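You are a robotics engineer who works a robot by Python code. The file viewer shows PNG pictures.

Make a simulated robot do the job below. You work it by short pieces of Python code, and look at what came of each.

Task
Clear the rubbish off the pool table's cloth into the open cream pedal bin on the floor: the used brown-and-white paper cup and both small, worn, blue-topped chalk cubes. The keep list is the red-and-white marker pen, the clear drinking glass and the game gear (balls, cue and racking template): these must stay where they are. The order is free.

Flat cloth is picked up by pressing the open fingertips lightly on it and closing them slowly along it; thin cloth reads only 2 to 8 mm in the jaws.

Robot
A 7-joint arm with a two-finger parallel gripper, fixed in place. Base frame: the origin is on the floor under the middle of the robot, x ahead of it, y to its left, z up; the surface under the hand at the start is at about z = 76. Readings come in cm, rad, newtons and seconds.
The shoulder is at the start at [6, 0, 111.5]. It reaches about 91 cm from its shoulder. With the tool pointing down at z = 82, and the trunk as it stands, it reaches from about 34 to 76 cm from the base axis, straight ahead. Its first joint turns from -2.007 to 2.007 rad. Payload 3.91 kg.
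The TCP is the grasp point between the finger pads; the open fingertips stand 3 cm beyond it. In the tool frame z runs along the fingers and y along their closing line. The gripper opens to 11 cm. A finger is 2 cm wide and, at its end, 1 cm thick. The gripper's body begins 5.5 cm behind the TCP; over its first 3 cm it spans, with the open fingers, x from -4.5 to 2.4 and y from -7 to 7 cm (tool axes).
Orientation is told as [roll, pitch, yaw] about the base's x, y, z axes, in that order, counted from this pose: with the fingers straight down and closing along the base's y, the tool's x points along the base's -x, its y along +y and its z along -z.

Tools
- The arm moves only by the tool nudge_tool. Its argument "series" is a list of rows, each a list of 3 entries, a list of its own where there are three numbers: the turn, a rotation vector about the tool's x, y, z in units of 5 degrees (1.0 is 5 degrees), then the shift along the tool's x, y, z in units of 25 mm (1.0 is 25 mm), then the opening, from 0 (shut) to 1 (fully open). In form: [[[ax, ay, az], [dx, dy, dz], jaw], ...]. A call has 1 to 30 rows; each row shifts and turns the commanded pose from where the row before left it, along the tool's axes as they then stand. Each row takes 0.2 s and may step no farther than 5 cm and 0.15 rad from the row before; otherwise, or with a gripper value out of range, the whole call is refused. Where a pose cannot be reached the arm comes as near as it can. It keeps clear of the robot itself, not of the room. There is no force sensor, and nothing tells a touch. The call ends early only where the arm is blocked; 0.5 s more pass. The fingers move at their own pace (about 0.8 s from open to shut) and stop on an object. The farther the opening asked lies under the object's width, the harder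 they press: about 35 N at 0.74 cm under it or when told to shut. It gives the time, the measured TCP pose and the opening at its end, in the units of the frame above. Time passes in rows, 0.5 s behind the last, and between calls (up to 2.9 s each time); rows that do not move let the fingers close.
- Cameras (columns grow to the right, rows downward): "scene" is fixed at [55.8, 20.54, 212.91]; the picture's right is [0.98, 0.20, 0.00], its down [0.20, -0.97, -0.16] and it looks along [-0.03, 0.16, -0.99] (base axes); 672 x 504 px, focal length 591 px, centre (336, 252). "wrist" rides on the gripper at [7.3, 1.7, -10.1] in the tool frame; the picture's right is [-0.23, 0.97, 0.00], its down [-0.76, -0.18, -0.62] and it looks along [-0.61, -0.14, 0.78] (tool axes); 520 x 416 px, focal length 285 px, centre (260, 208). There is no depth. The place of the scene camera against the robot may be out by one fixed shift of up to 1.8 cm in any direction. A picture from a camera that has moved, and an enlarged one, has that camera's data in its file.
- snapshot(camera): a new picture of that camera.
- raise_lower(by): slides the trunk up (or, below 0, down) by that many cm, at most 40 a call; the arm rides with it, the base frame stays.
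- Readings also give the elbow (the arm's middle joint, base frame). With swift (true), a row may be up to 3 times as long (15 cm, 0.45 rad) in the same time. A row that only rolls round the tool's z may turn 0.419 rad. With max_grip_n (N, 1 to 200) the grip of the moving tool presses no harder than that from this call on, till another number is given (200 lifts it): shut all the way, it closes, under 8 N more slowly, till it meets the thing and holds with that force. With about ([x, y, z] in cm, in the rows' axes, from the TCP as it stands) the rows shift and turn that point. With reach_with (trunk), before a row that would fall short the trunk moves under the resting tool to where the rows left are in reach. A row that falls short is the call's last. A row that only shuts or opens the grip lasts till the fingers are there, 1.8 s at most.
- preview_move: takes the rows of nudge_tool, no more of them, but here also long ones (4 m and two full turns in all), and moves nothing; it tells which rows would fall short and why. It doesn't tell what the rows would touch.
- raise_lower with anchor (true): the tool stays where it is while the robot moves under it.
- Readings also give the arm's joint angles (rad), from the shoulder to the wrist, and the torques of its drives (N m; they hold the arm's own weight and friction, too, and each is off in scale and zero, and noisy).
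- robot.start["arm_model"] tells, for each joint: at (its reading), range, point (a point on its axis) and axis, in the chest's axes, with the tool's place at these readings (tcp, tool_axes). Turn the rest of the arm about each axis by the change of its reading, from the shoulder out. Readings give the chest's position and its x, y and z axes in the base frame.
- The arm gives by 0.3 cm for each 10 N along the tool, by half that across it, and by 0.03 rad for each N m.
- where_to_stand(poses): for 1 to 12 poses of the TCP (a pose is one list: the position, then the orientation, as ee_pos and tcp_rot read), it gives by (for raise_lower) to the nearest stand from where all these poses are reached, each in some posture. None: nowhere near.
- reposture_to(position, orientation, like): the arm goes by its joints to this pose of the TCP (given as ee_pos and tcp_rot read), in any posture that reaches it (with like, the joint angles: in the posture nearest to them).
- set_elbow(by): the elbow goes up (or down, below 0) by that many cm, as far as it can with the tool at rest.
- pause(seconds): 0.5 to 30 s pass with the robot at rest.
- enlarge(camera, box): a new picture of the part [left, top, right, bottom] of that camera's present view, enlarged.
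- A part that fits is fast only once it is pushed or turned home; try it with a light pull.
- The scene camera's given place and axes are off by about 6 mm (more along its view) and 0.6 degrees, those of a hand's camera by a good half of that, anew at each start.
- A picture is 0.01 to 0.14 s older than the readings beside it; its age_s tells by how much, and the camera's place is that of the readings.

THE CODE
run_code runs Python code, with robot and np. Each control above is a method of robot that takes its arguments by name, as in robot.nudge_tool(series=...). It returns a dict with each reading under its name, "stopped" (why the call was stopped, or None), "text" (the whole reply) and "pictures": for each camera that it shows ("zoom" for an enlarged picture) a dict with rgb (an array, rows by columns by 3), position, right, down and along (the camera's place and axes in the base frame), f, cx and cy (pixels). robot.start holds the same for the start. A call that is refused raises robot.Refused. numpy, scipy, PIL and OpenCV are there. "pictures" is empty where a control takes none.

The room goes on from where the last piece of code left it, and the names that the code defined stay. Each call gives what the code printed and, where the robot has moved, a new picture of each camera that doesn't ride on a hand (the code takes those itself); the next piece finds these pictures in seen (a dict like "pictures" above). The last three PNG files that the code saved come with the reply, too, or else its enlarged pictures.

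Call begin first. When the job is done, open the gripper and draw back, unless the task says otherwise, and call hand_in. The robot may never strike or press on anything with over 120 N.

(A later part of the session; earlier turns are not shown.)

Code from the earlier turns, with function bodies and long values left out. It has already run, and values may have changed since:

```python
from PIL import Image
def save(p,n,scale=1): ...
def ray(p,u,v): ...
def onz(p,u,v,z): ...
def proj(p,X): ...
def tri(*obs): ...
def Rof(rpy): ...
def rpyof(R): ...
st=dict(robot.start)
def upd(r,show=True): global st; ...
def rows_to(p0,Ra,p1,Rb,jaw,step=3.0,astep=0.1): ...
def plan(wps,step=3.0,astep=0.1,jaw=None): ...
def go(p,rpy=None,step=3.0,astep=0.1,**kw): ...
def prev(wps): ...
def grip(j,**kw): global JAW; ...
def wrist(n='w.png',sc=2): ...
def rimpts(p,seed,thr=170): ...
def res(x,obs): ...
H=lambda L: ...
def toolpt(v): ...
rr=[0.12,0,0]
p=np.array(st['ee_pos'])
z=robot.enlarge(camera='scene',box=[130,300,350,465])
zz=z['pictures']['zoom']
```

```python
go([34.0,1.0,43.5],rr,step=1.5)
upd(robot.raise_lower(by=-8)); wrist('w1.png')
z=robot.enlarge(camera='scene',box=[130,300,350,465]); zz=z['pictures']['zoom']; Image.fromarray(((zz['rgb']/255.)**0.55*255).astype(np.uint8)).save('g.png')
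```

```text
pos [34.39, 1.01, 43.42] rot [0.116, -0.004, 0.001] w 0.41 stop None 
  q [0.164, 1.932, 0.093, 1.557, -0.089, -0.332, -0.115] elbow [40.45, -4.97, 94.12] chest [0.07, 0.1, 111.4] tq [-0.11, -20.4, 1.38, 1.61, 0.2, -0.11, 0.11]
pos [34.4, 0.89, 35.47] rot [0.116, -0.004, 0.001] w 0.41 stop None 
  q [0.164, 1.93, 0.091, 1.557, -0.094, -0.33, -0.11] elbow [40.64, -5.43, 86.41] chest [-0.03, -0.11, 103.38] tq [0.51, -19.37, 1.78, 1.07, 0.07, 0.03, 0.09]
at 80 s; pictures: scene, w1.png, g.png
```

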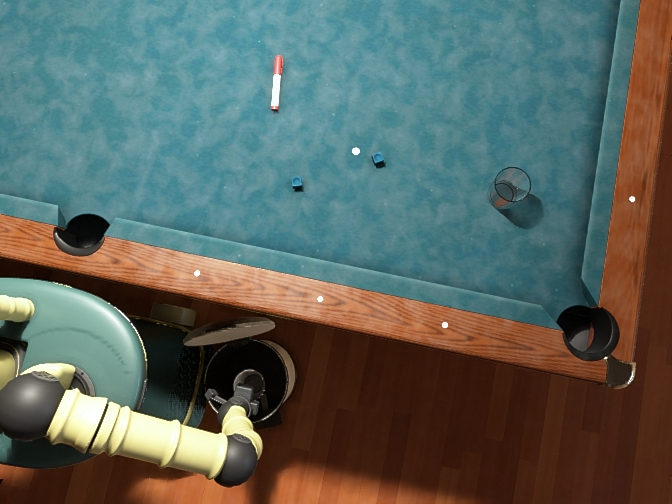

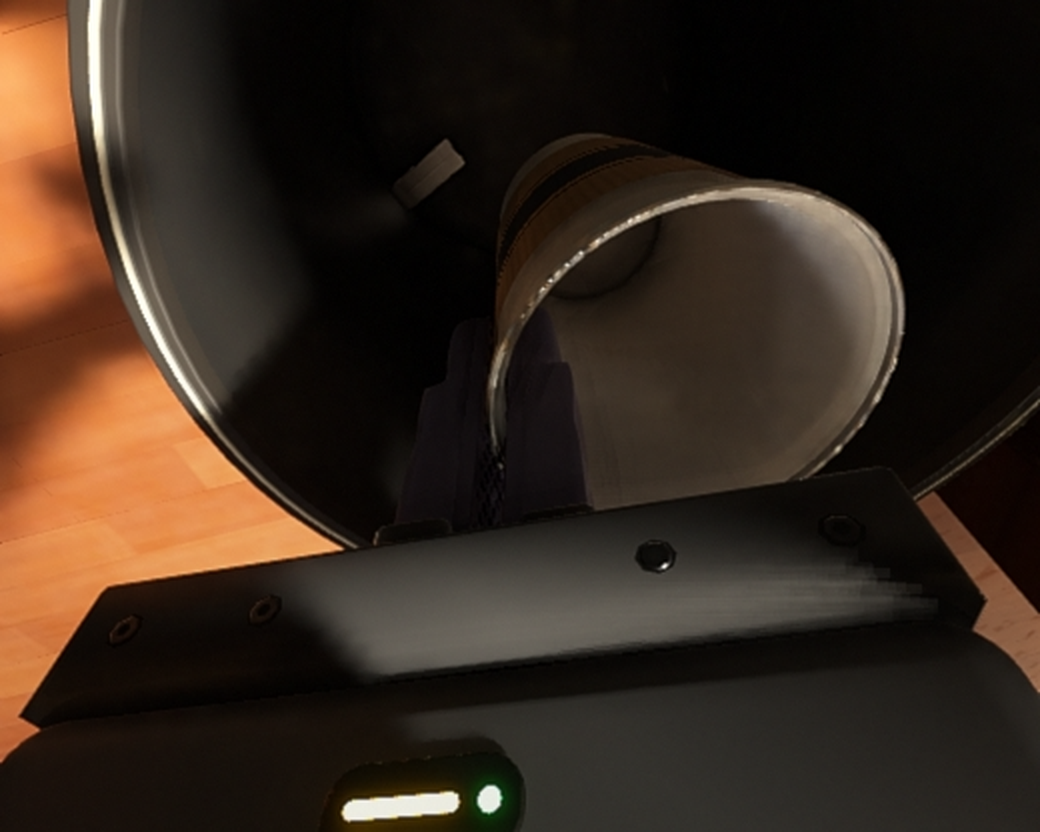

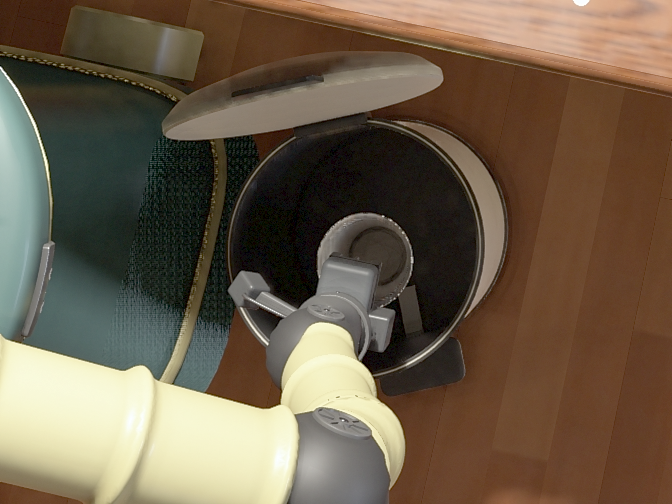

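```python
grip(0.36); upd(robot.pause(seconds=1.0)); wrist('w1.png')
go([34.5,1,50],rr,step=2)
go([41,0,68],[0,0.3,0],step=2.5); p=wrist('w2.png')
z=robot.enlarge(camera='scene',box=[130,300,350,465]); zz=z['pictures']['zoom']; Image.fromarray(((zz['rgb']/255.)**0.55*255).astype(np.uint8)).save('g.png')
```

```text
pos [34.42, 0.9, 35.44] rot [0.116, -0.004, 0.001] w 3.91 stop None 
  q [0.164, 1.93, 0.093, 1.555, -0.094, -0.33, -0.11] elbow [40.68, -5.3, 86.18] chest [-0.03, -0.11, 103.38] tq [0.34, -19.53, 1.62, 1.14, 0.13, -0.03, 0.09]
pos [34.41, 0.9, 35.44] rot [0.116, -0.004, 0.001] w 3.91 stop None 
  q [0.164, 1.93, 0.093, 1.555, -0.094, -0.33, -0.11] elbow [40.68, -5.3, 86.18] chest [-0.03, -0.11, 103.38] tq [0.54, -19.59, 1.68, 1.14, 0.13, -0.02, 0.08]
pos [34.49, 1.07, 49.96] rot [0.121, 0.004, 0.002] w 3.91 stop None 
  q [0.159, 1.569, 0.093, 2.032, -0.066, -0.438, -0.099] elbow [44.63, -5.85, 100.04] chest [-0.03, -0.1, 103.38] tq [0.69, -20.34, 1.67, 1.6, 0.08, 0.08, 0.06]
pos [41.1, -0.13, 68.2] rot [0.002, 0.294, -0.006] w 3.91 stop None 
  q [-0.002, 1.073, -0.009, 2.025, 0.028, 0.337, -0.026] elbow [41.85, -0.11, 118.5] chest [-0.02, -0.11, 103.38] tq [-0.17, -22.48, 0.43, -1.45, 0.19, 0.41, 0.05]
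at 86 s; pictures: scene, w1.png, w2.png, g.png
```

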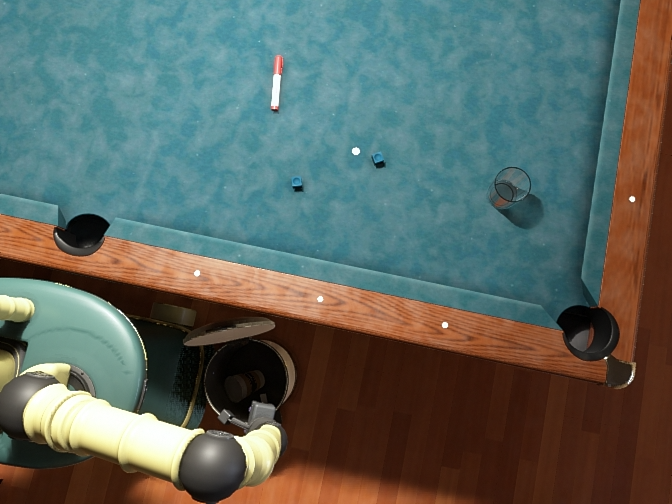

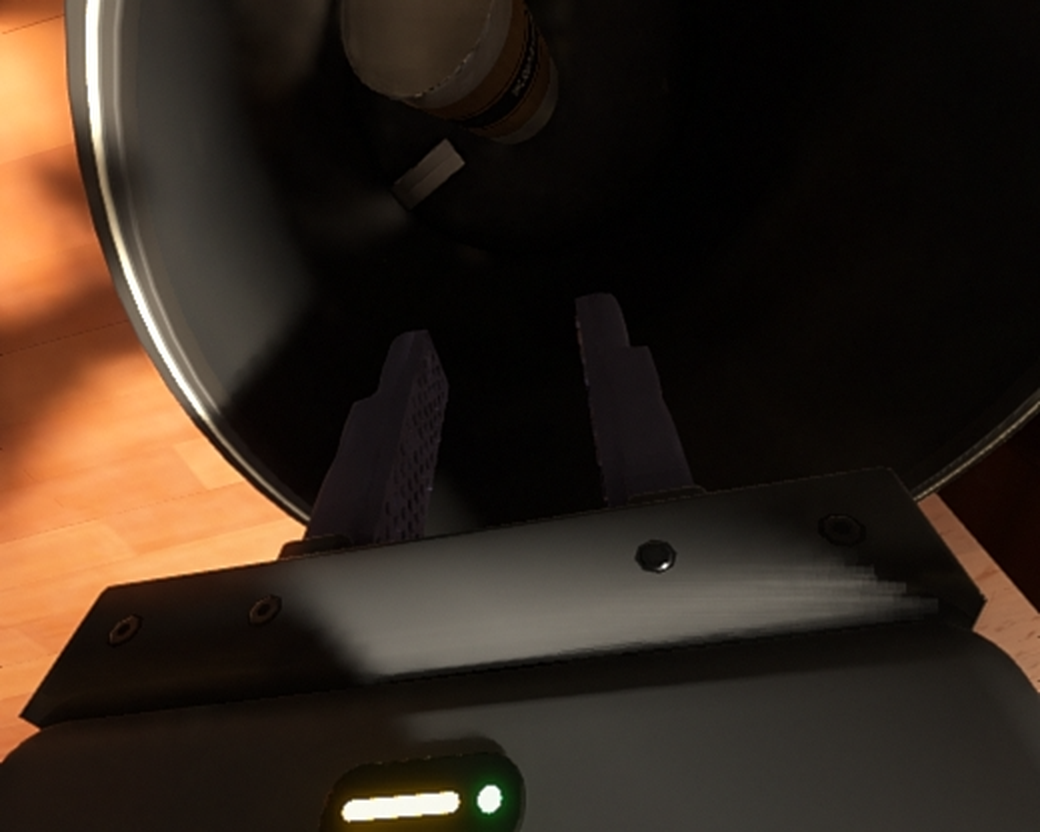

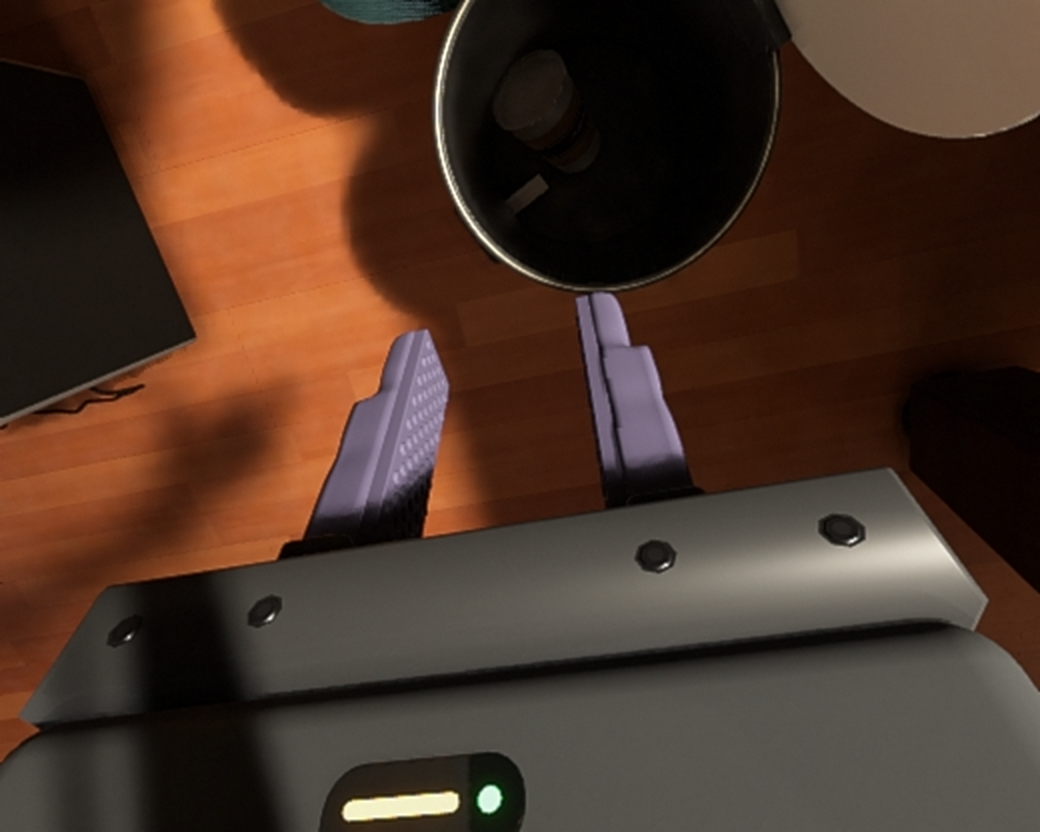

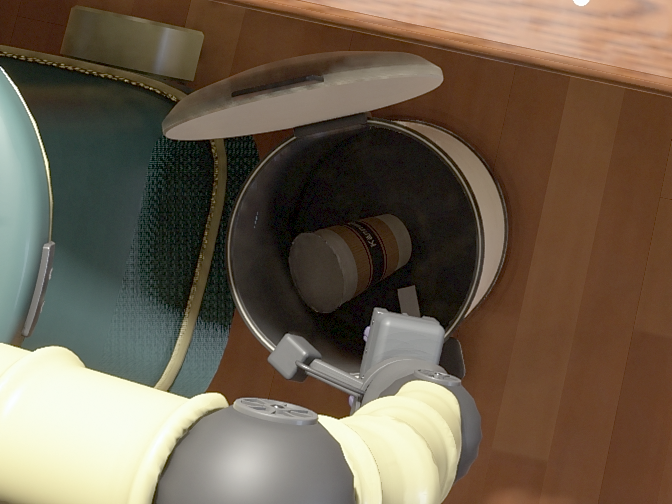

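```python
JAW=0.5
prev([([46,0,96],[0,0.1,0]),([42,35,96],[0,0,0.29]),([34,53.5,90],[0,0,0.29]),([40.5,55.6,86],[0,0,0.29]),([40.5,55.6,78.8],[0,0,0.29])])
go([46,0,96],[0,0.1,0])
go([42,35,96],[0,0,0.29])
go([33,53.5,88],[0,0,0.29]); c1=wrist('w1.png')
go([40.5,55.6,86],[0,0,0.29],step=2); c2=wrist('w2.png')
```

```text
every row is in reach
pos [46.11, -0.18, 95.91] rot [-0.002, 0.108, 0.002] w 5.54 stop None 
  q [-0.016, 0.414, -0.023, 2.018, 0.009, 0.815, -0.014] elbow [25.14, -0.09, 137.52] chest [-0.02, -0.12, 103.38] tq [0.59, -16.9, 0.65, -5.25, 0.22, 0.04, 0.09]
pos [41.91, 35.18, 95.72] rot [-0.002, -0.006, 0.288] w 5.54 stop None 
  q [-0.698, 0.578, 0.117, 1.717, -0.091, 0.846, 0.567] elbow [24.53, 15.91, 133.7] chest [-0.03, -0.12, 103.39] tq [0.16, -21.41, 1.63, -5.85, 0.29, -0.12, 0.02]
pos [32.74, 53.69, 88.33] rot [0.005, 0.005, 0.285] w 5.54 stop None 
  q [-1.051, 0.904, 0.101, 1.319, -0.094, 0.923, 0.883] elbow [21.84, 28.55, 124.71] chest [-0.04, -0.12, 103.39] tq [0.47, -25.96, 1.75, -5.82, 0.24, -0.1, 0.0]
pos [40.66, 55.55, 86.1] rot [0.001, -0.004, 0.294] w 5.54 stop None 
  q [-0.972, 1.094, 0.099, 0.974, -0.103, 1.077, 0.773] elbow [25.87, 30.28, 118.24] chest [-0.05, -0.09, 103.39] tq [0.08, -28.69, 1.26, -6.62, 0.09, -0.14, 0.07]
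at 94 s; pictures: scene, w1.png, w2.png
```

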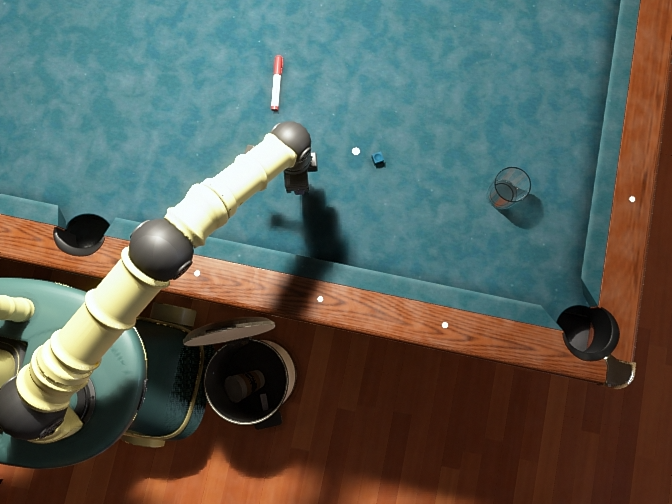

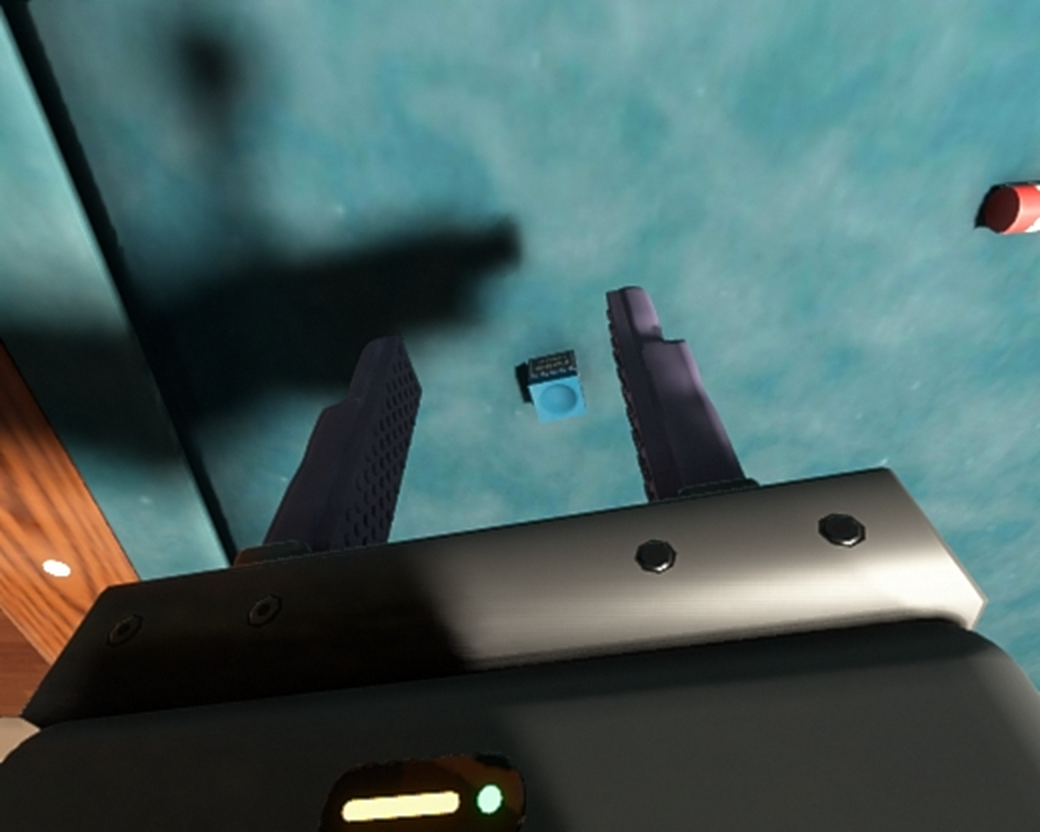

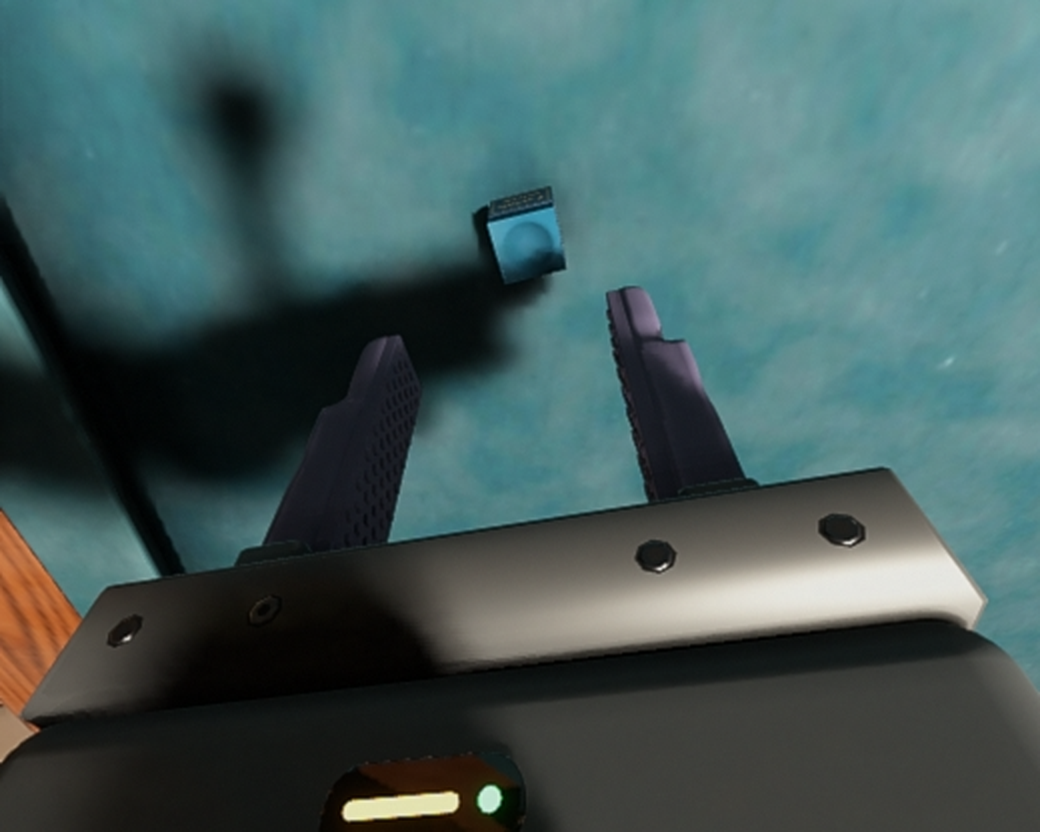

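```python
A=[(529,386),(579,376),(585,414),(540,422)];B=[(488,224),(554,206),(566,268),(505,284)]
P=[tri((c1,a[0]/2,a[1]/2),(c2,b[0]/2,b[1]/2)) for a,b in zip(A,B)]
for x in P: print(x)
print(np.mean([x[0] for x in P],0))
print('bottom',tri((c1,529/2,360/2),(c2,490/2,202/2)),tri((c1,574/2,350/2),(c2,551/2,186/2)))
print('speck',tri((c1,701/2,91/2),(c1,701/2,91/2),(c2,0,0))[1] if 0 else '')
# fingertip place as the camera sees it: half-gap is known
Rt=Rof(st['tcp_rot'])
for (u,v),y in (((607,293),2.77),((401,336),-2.77),((422,386),-2.77)):
    o,d=ray(c2,u/2,v/2); o=Rt.T@(o-st['ee_pos']); d=Rt.T@d; print(o+d*(y-o[1])/d[1])
```

```text
(array([39.62, 54.37, 78.38]), [0.01, 0.01])
(array([38.86, 56.4 , 78.58]), [0.02, 0.02])
(array([40.78, 56.93, 78.68]), [0.02, 0.02])
(array([41.64, 55.  , 78.31]), [0.01, 0.01])
[40.22 55.68 78.49]
bottom (array([39.59, 54.38, 76.37]), [0.01, 0.01]) (array([38.93, 56.39, 76.38]), [0.0, 0.0])
speck 
[-4.98  2.77 13.8 ]
[ 1.18 -2.77  1.96]
[-0.34 -2.77  1.96]
at 94 s; pictures: none, as the robot has not moved
```

```python
def tipfit(p,Rt,pos,a,b,w):
    o,d1=ray(p,a[0]/2,a[1]/2);_,d2=ray(p,b[0]/2,b[1]/2)
    o=Rt.T@(o-pos);d1=Rt.T@d1;d2=Rt.T@d2
    t,*_=np.linalg.lstsq(np.c_[-d1,d2],np.array([0,w,0]),rcond=None)
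    return o+t[0]*d1,o+t[1]*d2
for a,b,w in (((306,355),(714,270),11),((336,406),(715,335),11),((401,336),(607,293),5.54)):
    print(tipfit(c2,Rt,np.array(st['ee_pos']),a,b,w))
go([40.3,55.65,82],[0,0,0.29],step=1.2); c3=wrist('w1.png')
```

```text
(array([ 0.48, -6.05,  3.36]), array([0.46, 4.95, 3.35]))
(array([-1.41, -6.06,  3.46]), array([-1.48,  4.94,  3.41]))
(array([ 0.48, -3.27,  3.3 ]), array([0.48, 2.27, 3.29]))
pos [40.06, 55.59, 82.07] rot [0.001, -0.006, 0.294] w 5.54 stop None 
  q [-0.981, 1.143, 0.094, 1.0, -0.105, 0.998, 0.784] elbow [26.29, 30.99, 116.0] chest [-0.03, -0.08, 103.39] tq [0.98, -28.67, 1.29, -6.19, 0.21, -0.11, 0.03]
at 96 s; pictures: scene, w1.png
```

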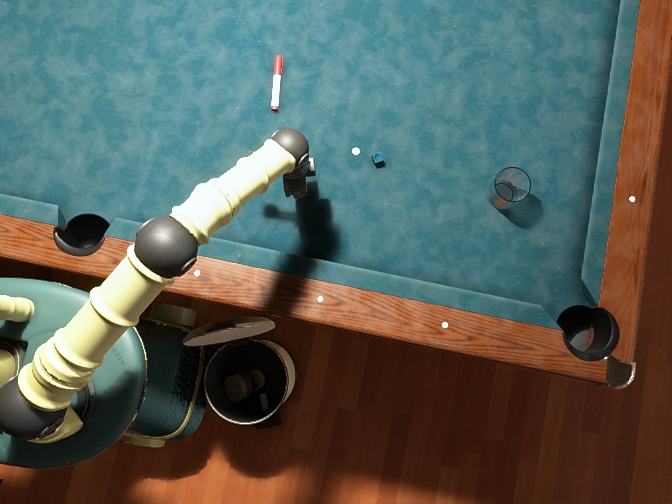

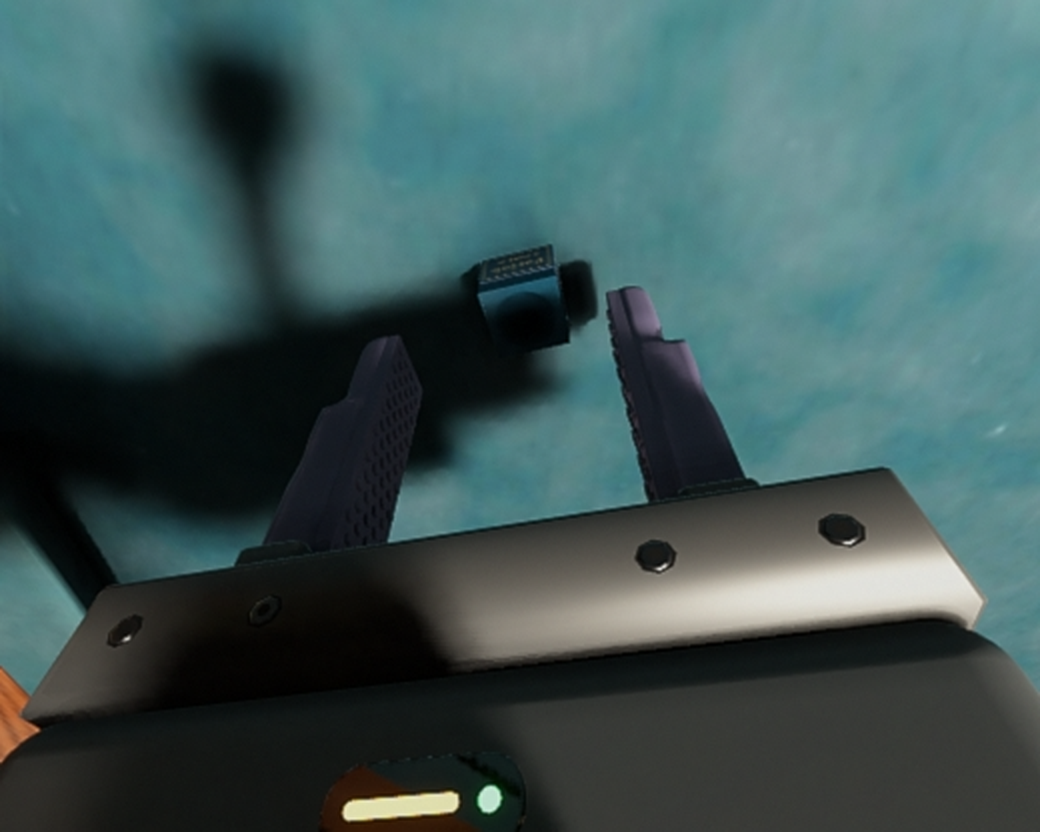

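```python
for a,b,c in (((529,386),(488,224),(479,293)),((579,376),(554,206),(558,273)),((585,414),(566,268),(569,342)),((529,360),(490,202),(482,260)),((574,350),(551,186),(552,244))):
    print(tri((c1,a[0]/2,a[1]/2),(c2,b[0]/2,b[1]/2),(c3,c[0]/2,c[1]/2)))
Rt=Rof([0,0,0.29]); OFF=np.array([-0.5,-0.53,0])
X=(onz(c3,479/2,293/2,78.3)+onz(c3,569/2,342/2,78.3))/2; print(X)
T=X-Rt@OFF; T[2]=79.7; print(T)
go(T+[0,0,1.2],[0,0,0.29],step=0.7)
go(T,[0,0,0.29],step=0.5); c4=wrist('w1.png')
```

```text
(array([39.58, 54.41, 78.31]), [0.09, 0.06, 0.15])
(array([38.75, 56.42, 78.63]), [0.06, 0.1, 0.15])
(array([40.74, 56.95, 78.62]), [0.09, 0.06, 0.14])
(array([39.51, 54.41, 76.38]), [0.06, 0.09, 0.15])
(array([38.85, 56.4 , 76.45]), [0.05, 0.07, 0.11])
[40.1  55.76 78.3 ]
[39.47 56.13 79.7 ]
pos [39.74, 56.05, 80.72] rot [-0.001, 0.006, 0.285] w 5.54 stop None 
  q [-0.991, 1.176, 0.094, 0.969, -0.099, 1.004, 0.798] elbow [25.88, 31.28, 114.88] chest [-0.03, -0.09, 103.38] tq [0.34, -28.69, 1.38, -6.64, 0.2, -0.16, 0.09]
pos [39.4, 56.22, 79.88] rot [0.0, 0.006, 0.294] w 5.54 stop None 
  q [-0.993, 1.189, 0.096, 0.972, -0.101, 0.988, 0.792] elbow [26.23, 31.52, 114.38] chest [-0.03, -0.09, 103.38] tq [-0.06, -28.45, 1.44, -6.11, 0.18, -0.15, 0.1]
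at 98 s; pictures: scene, w1.png
```

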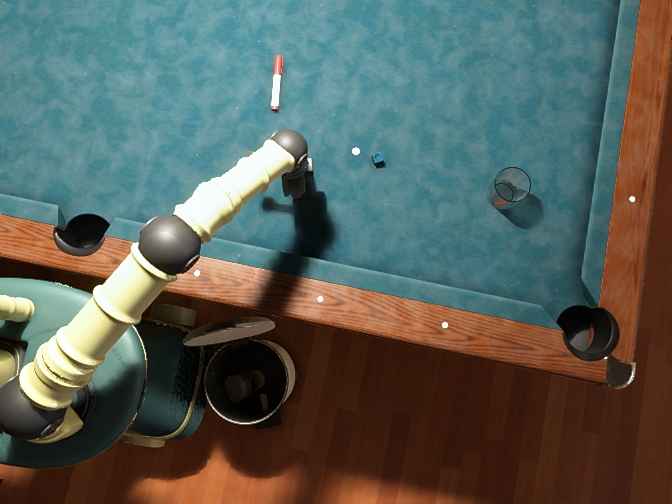

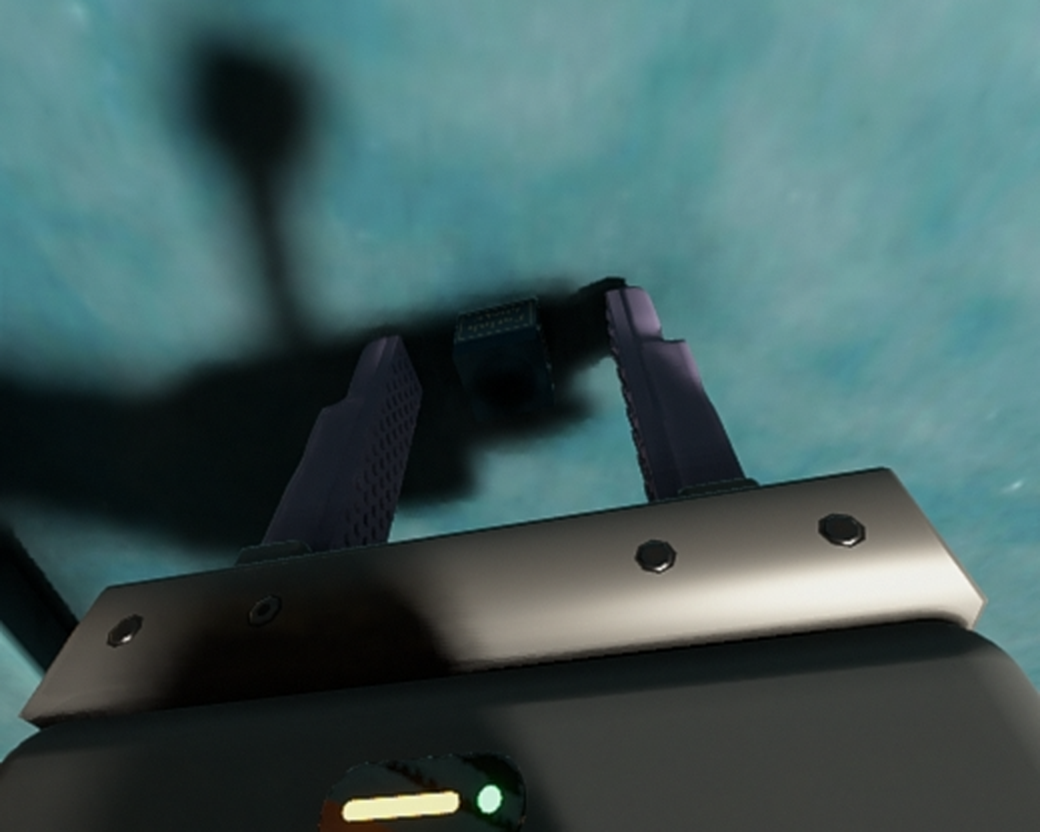

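```python
grip(0.28,max_grip_n=15); grip(0.0); upd(robot.pause(seconds=0.8)); wrist('w1.png')
p=np.array(st['ee_pos'])
go(p+[0,0,3],[0,0,0.29],step=1); upd(robot.pause(seconds=1.5)); wrist('w2.png')
```

```text
pos [39.47, 56.25, 79.9] rot [-0.001, 0.0, 0.293] w 3.12 stop None 
  q [-0.997, 1.187, 0.091, 0.976, -0.105, 0.983, 0.796] elbow [26.17, 31.64, 114.64] chest [-0.03, -0.09, 103.38] tq [0.43, -29.0, 1.33, -6.22, 0.16, -0.09, 0.08]
pos [39.49, 56.21, 79.94] rot [-0.001, 0.0, 0.293] w 2.18 stop None 
  q [-0.995, 1.185, 0.093, 0.977, -0.105, 0.983, 0.796] elbow [26.09, 31.41, 114.68] chest [-0.03, -0.1, 103.38] tq [0.69, -28.83, 1.57, -6.16, 0.2, -0.03, 0.05]
pos [39.48, 56.21, 79.92] rot [-0.001, 0.002, 0.293] w 2.18 stop None 
  q [-0.995, 1.185, 0.093, 0.977, -0.105, 0.983, 0.796] elbow [25.96, 31.79, 114.56] chest [-0.03, -0.09, 103.38] tq [0.41, -28.91, 1.34, -6.47, 0.2, -0.03, 0.09]
pos [39.29, 56.29, 82.78] rot [-0.001, 0.002, 0.293] w 2.18 stop None 
  q [-0.997, 1.136, 0.093, 0.99, -0.101, 1.019, 0.796] elbow [25.71, 30.69, 116.57] chest [-0.04, -0.1, 103.38] tq [0.05, -28.52, 1.34, -6.84, 0.23, 0.07, 0.12]
pos [39.31, 56.32, 82.77] rot [-0.001, 0.002, 0.293] w 2.18 stop None 
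  q [-0.997, 1.138, 0.093, 0.99, -0.101, 1.019, 0.796] elbow [25.71, 30.69, 116.57] chest [-0.03, -0.09, 103.38] tq [0.34, -28.69, 1.6, -6.54, 0.17, -0.06, 0.1]
at 104 s; pictures: scene, w1.png, w2.png
```

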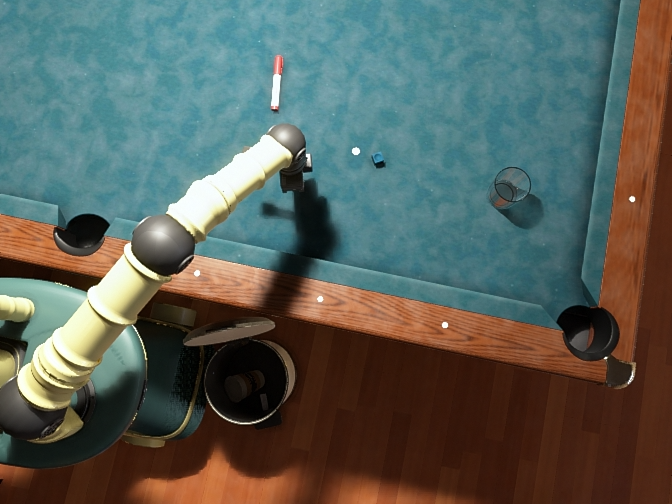

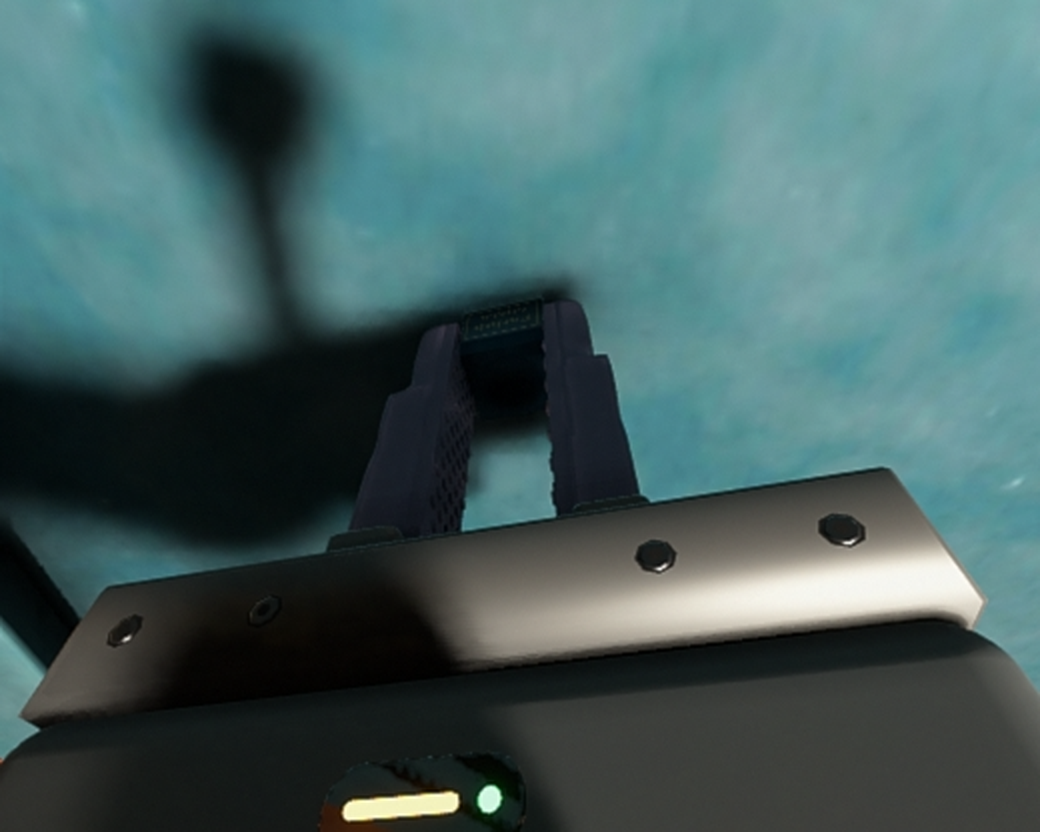

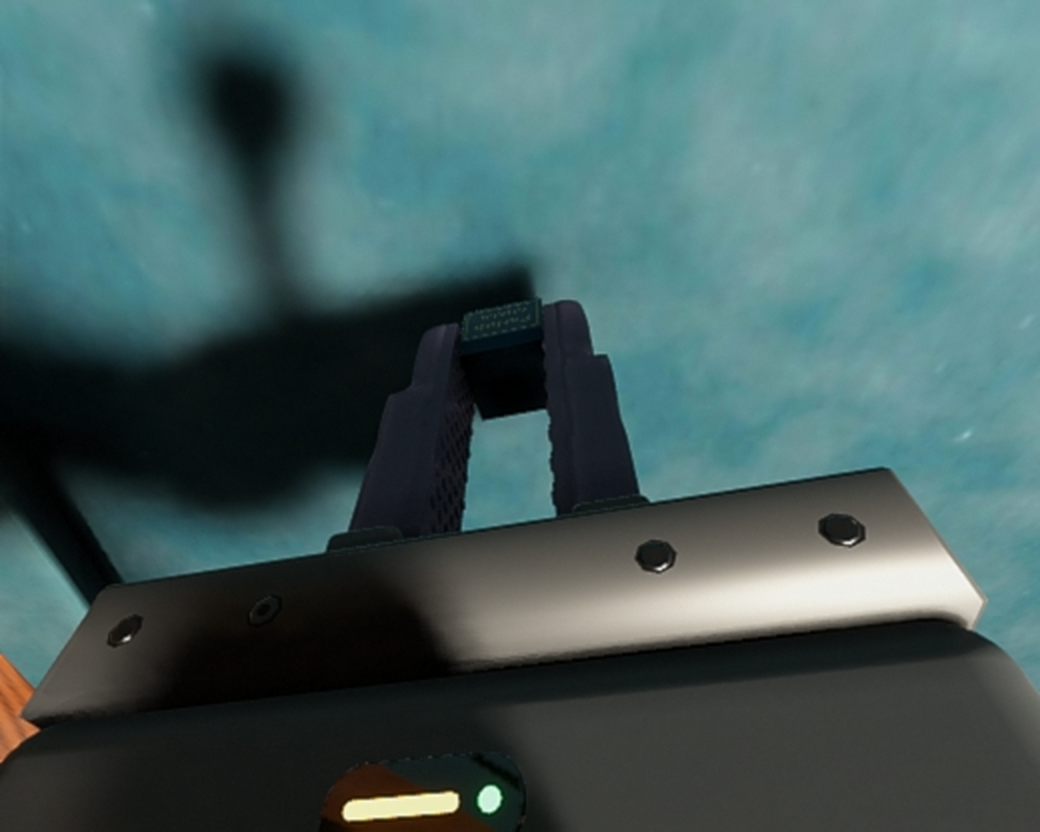

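```python
def carry(L,wmin):
    for P,rp in L:
        r=go(P,rp,step=2.5)
        if r['width']<wmin or r['stopped']: print('CHECK');return False
    return True
ok=carry([([39,54,93],[0,0,0.29]),([43,30,94],[0,0,0.1]),([45,2,92],[0,0.1,0]),([40,2,66],[0,0.1,0]),([35.5,4.5,48],[0,0.1,0])],1.8)
wrist('w1.png')
for zt_ in (38,36,35,34): prev([([35,5,zt_],[0,0.1,0])])
```

```text
pos [38.89, 53.78, 93.27] rot [0.0, -0.004, 0.285] w 2.18 stop None 
  q [-0.977, 0.927, 0.096, 1.096, -0.087, 1.121, 0.789] elbow [24.31, 27.78, 123.82] chest [-0.03, -0.11, 103.38] tq [0.57, -26.15, 1.54, -6.92, 0.2, 0.02, 0.02]
pos [43.12, 30.07, 93.5] rot [-0.002, -0.002, 0.101] w 2.18 stop None 
  q [-0.644, 0.559, 0.051, 1.838, -0.045, 0.745, 0.62] elbow [24.78, 14.3, 134.49] chest [-0.04, -0.07, 103.38] tq [0.15, -19.66, 0.68, -5.86, 0.09, 0.02, 0.11]
pos [45.36, 2.36, 92.1] rot [0.003, 0.103, 0.005] w 2.18 stop None 
  q [-0.047, 0.476, 0.012, 2.079, 0.002, 0.689, 0.052] elbow [27.34, 0.94, 136.32] chest [-0.02, -0.11, 103.38] tq [0.82, -17.53, 1.01, -4.95, 0.23, 0.15, 0.05]
pos [39.7, 1.66, 66.24] rot [0.003, 0.094, -0.007] w 2.18 stop None 
  q [-0.035, 1.093, 0.009, 2.187, 0.0, -0.042, 0.044] elbow [42.39, 1.31, 117.84] chest [-0.03, -0.11, 103.38] tq [0.36, -22.26, 0.99, -0.36, 0.21, 0.16, 0.1]
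pos [35.73, 4.43, 47.99] rot [-0.007, 0.1, 0.002] w 2.18 stop None 
  q [-0.124, 1.59, 0.017, 1.888, 0.049, -0.239, 0.075] elbow [44.45, 4.92, 98.94] chest [-0.03, -0.11, 103.39] tq [0.78, -22.3, 1.16, 1.58, 0.05, -0.02, 0.05]
every row is in reach
every row is in reach
every row is in reach
every row is in reach
at 116 s; pictures: scene, w1.png
```

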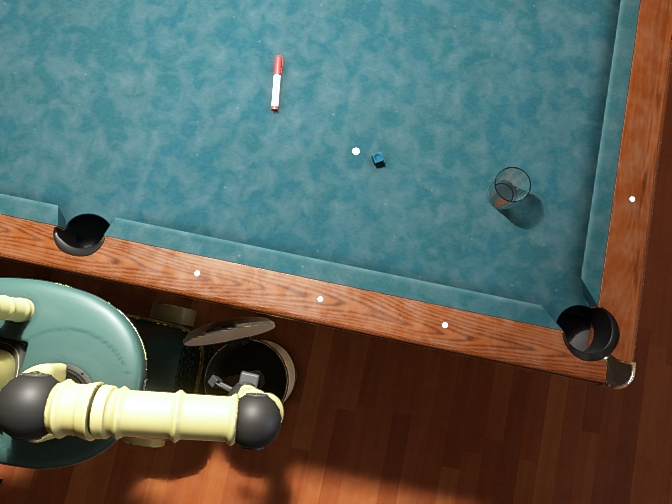

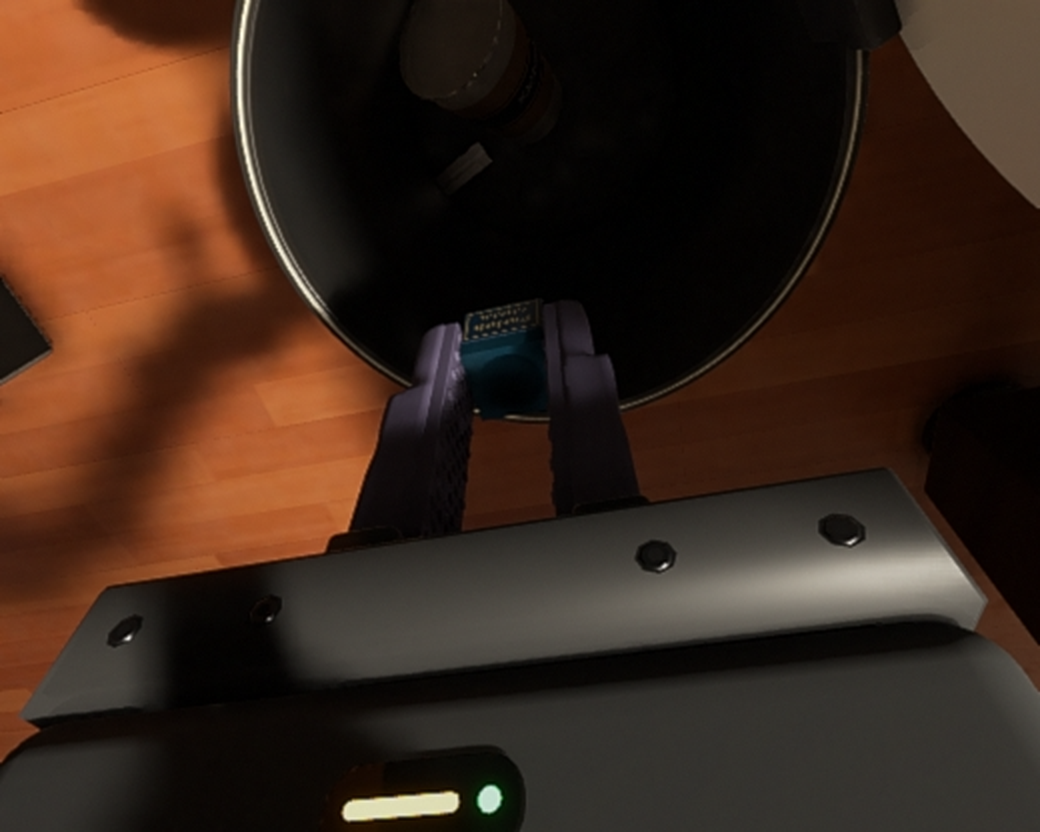

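```python
def gam(p,n,g=0.5,sc=1):
    im=Image.fromarray(((p['rgb']/255.)**g*255).astype(np.uint8)); im.resize((im.width*sc,im.height*sc),Image.LANCZOS).save(n)
r=go([36.5,6,34.5],[0,0.1,0],step=1.5)
if not r['stopped']:
    grip(0.45); upd(robot.pause(seconds=1.0))
    go([36,4,50],[0,0.15,0],step=2); gam(wrist('w1.png'),'w1.png',0.5,2)
    go([44,-2,72],[0,0.3,0],step=2.5)
    go([46,0,96],[0,0.1,0])
    gam(robot.enlarge(camera='scene',box=[170,320,330,440])['pictures']['zoom'],'g.png')
```

```text
pos [36.26, 6.17, 34.68] rot [0.002, 0.104, 0.002] w 2.18 stop None 
  q [-0.164, 1.932, 0.024, 1.396, 0.066, -0.084, 0.086] elbow [40.69, 5.64, 85.94] chest [-0.03, -0.1, 103.39] tq [0.84, -20.96, 1.27, 0.67, 0.07, 0.03, 0.04]
pos [36.25, 6.17, 34.66] rot [0.002, 0.104, 0.004] w 4.97 stop None 
  q [-0.164, 1.932, 0.024, 1.396, 0.066, -0.084, 0.086] elbow [40.69, 5.64, 85.94] chest [-0.03, -0.1, 103.38] tq [0.38, -20.68, 1.11, 0.35, 0.22, 0.1, 0.05]
pos [36.25, 6.16, 34.66] rot [0.002, 0.104, 0.004] w 4.97 stop None 
  q [-0.164, 1.932, 0.024, 1.396, 0.066, -0.084, 0.086] elbow [40.69, 5.64, 85.94] chest [-0.03, -0.1, 103.38] tq [0.6, -20.53, 0.99, 0.24, 0.15, 0.09, 0.05]
pos [35.91, 3.86, 49.78] rot [0.0, 0.15, -0.005] w 4.97 stop None 
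  q [-0.091, 1.543, 0.021, 1.902, 0.035, -0.155, 0.063] elbow [44.72, 3.76, 101.06] chest [-0.03, -0.1, 103.38] tq [0.33, -21.35, 1.07, 0.67, 0.21, 0.2, 0.09]
pos [44.23, -1.83, 72.04] rot [0.0, 0.302, 0.003] w 4.97 stop None 
  q [0.049, 0.993, 0.012, 1.953, -0.051, 0.497, 0.003] elbow [40.44, -1.77, 121.39] chest [0.08, 0.09, 103.39] tq [0.08, -22.51, 0.63, -2.45, 0.16, 0.41, 0.09]
pos [45.58, 0.1, 96.24] rot [0.0, 0.101, 0.002] w 4.97 stop None 
  q [0.028, 0.396, 0.037, 2.039, -0.019, 0.808, 0.019] elbow [24.3, -0.35, 137.94] chest [0.08, 0.09, 103.39] tq [0.43, -17.77, 0.96, -4.7, 0.15, 0.1, 0.07]
at 127 s; pictures: scene, w1.png, g.png
```

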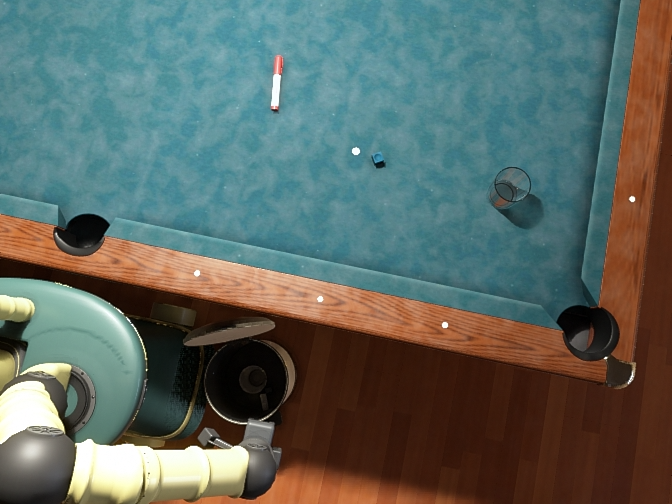

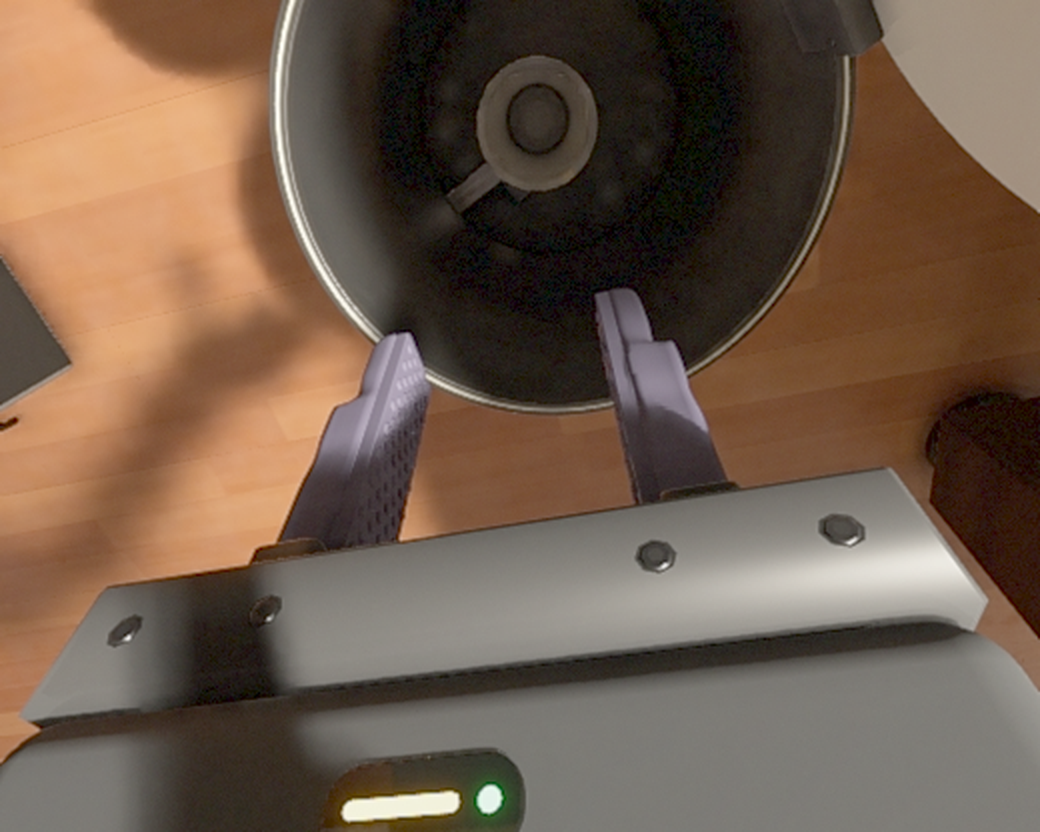

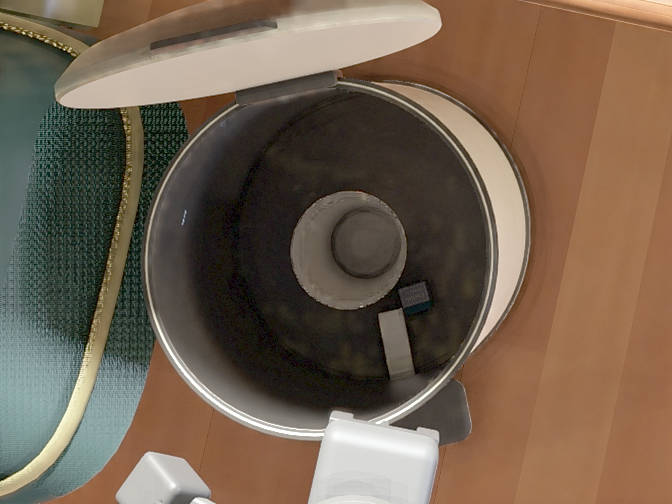

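```python
rp=[0,-0.78,0.56]; Rg=Rof(rp); zt=Rg[:,2]
tip=np.array([57.4,66.1,77.6]); G=tip-3*zt; print(G, 'cam',G+Rg@[7.3,1.7,-10.1])
JAW=0.5
prev([([46,33,96],[0,-0.3,0.4]),([47,56,92],[0,-0.6,0.56]),(G+[0,0,6],rp),(G,rp)])
go([46,33,96],[0,-0.3,0.4])
go([47,56,90],[0,-0.45,0.56]); d1=wrist('w1.png')
prev([(G-5*zt+[0,0,2],rp),(G,rp)])
```

```text
[55.61 64.98 79.73] cam [44.29 59.89 81.78]
every row is in reach
pos [46.44, 32.61, 95.62] rot [-0.001, -0.305, 0.398] w 5.48 stop None 
  q [-0.684, 0.51, 0.044, 1.883, -0.262, 0.473, 0.541] elbow [23.0, 14.22, 135.56] chest [0.06, 0.07, 103.39] tq [0.05, -19.97, 1.58, -6.22, 0.06, -0.33, 0.01]
pos [46.64, 56.08, 89.95] rot [0.0, -0.441, 0.562] w 5.48 stop None 
  q [-1.0, 0.939, -0.007, 1.243, -0.323, 0.581, 0.672] elbow [24.13, 28.31, 123.3] chest [0.05, 0.09, 103.4] tq [0.39, -27.08, 0.27, -6.68, -0.03, -0.5, 0.14]
every row is in reach
at 132 s; pictures: scene, w1.png
```

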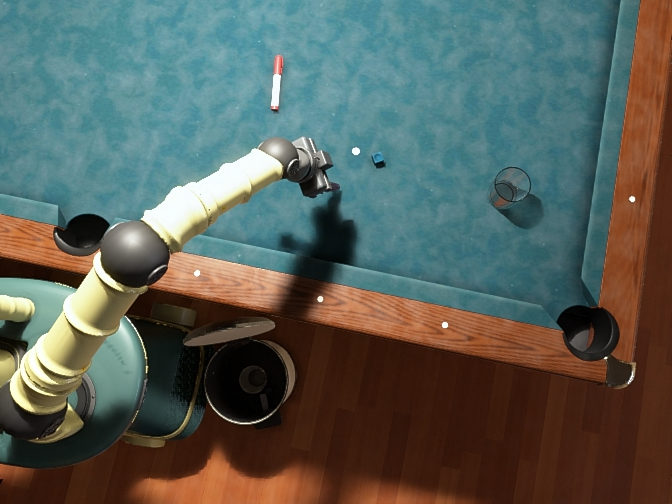

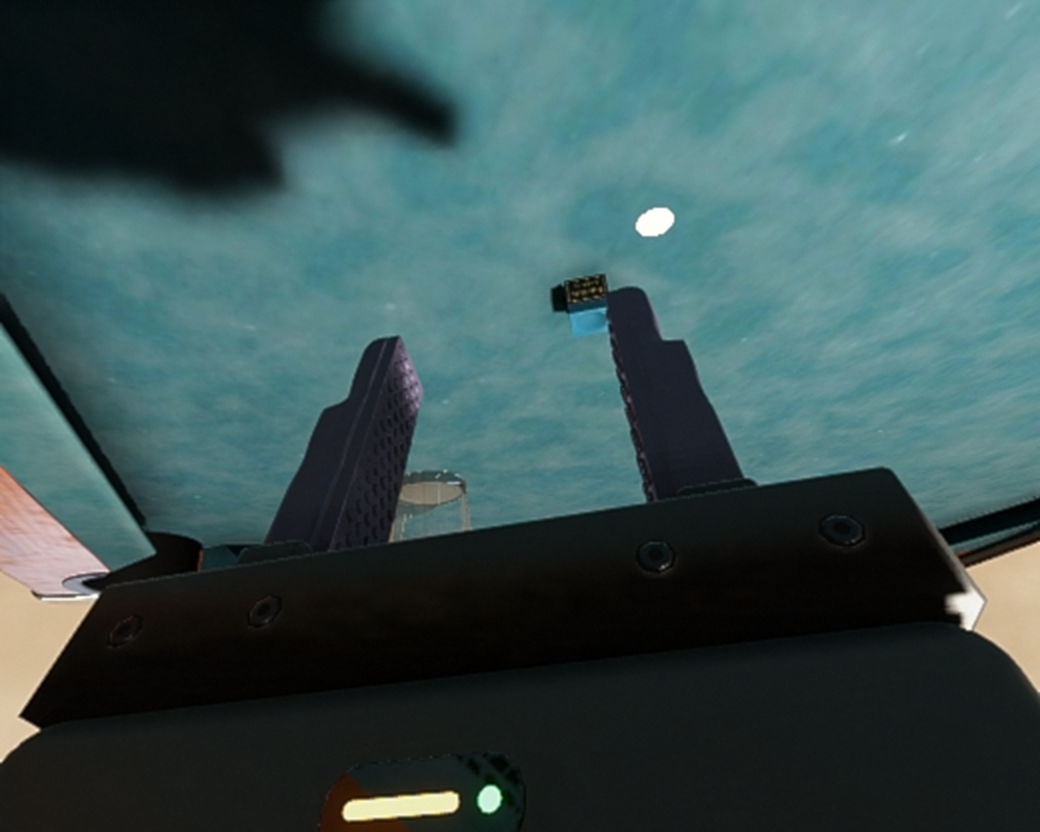

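```python
print(onz(d1,565/2,281/2,76.35),onz(d1,605/2,273/2,76.35))
go(G+[0,0,5.5],rp,step=1.5,astep=0.06); d2=wrist('w1.png')
z=robot.enlarge(camera='scene',box=[300,110,420,200]); save(z['pictures']['zoom'],'z.png')
```

```text
[57.27 64.03 76.35] [56.17 65.85 76.35]
pos [55.84, 64.92, 85.35] rot [0.004, -0.782, 0.558] w 5.48 stop None 
  q [-1.042, 1.332, -0.178, 0.66, -0.384, 0.478, 0.784] elbow [25.71, 33.26, 109.21] chest [0.06, 0.08, 103.4] tq [-0.18, -31.11, -0.65, -7.28, -0.16, -0.73, 0.12]
at 134 s; pictures: scene, w1.png, z.png
```

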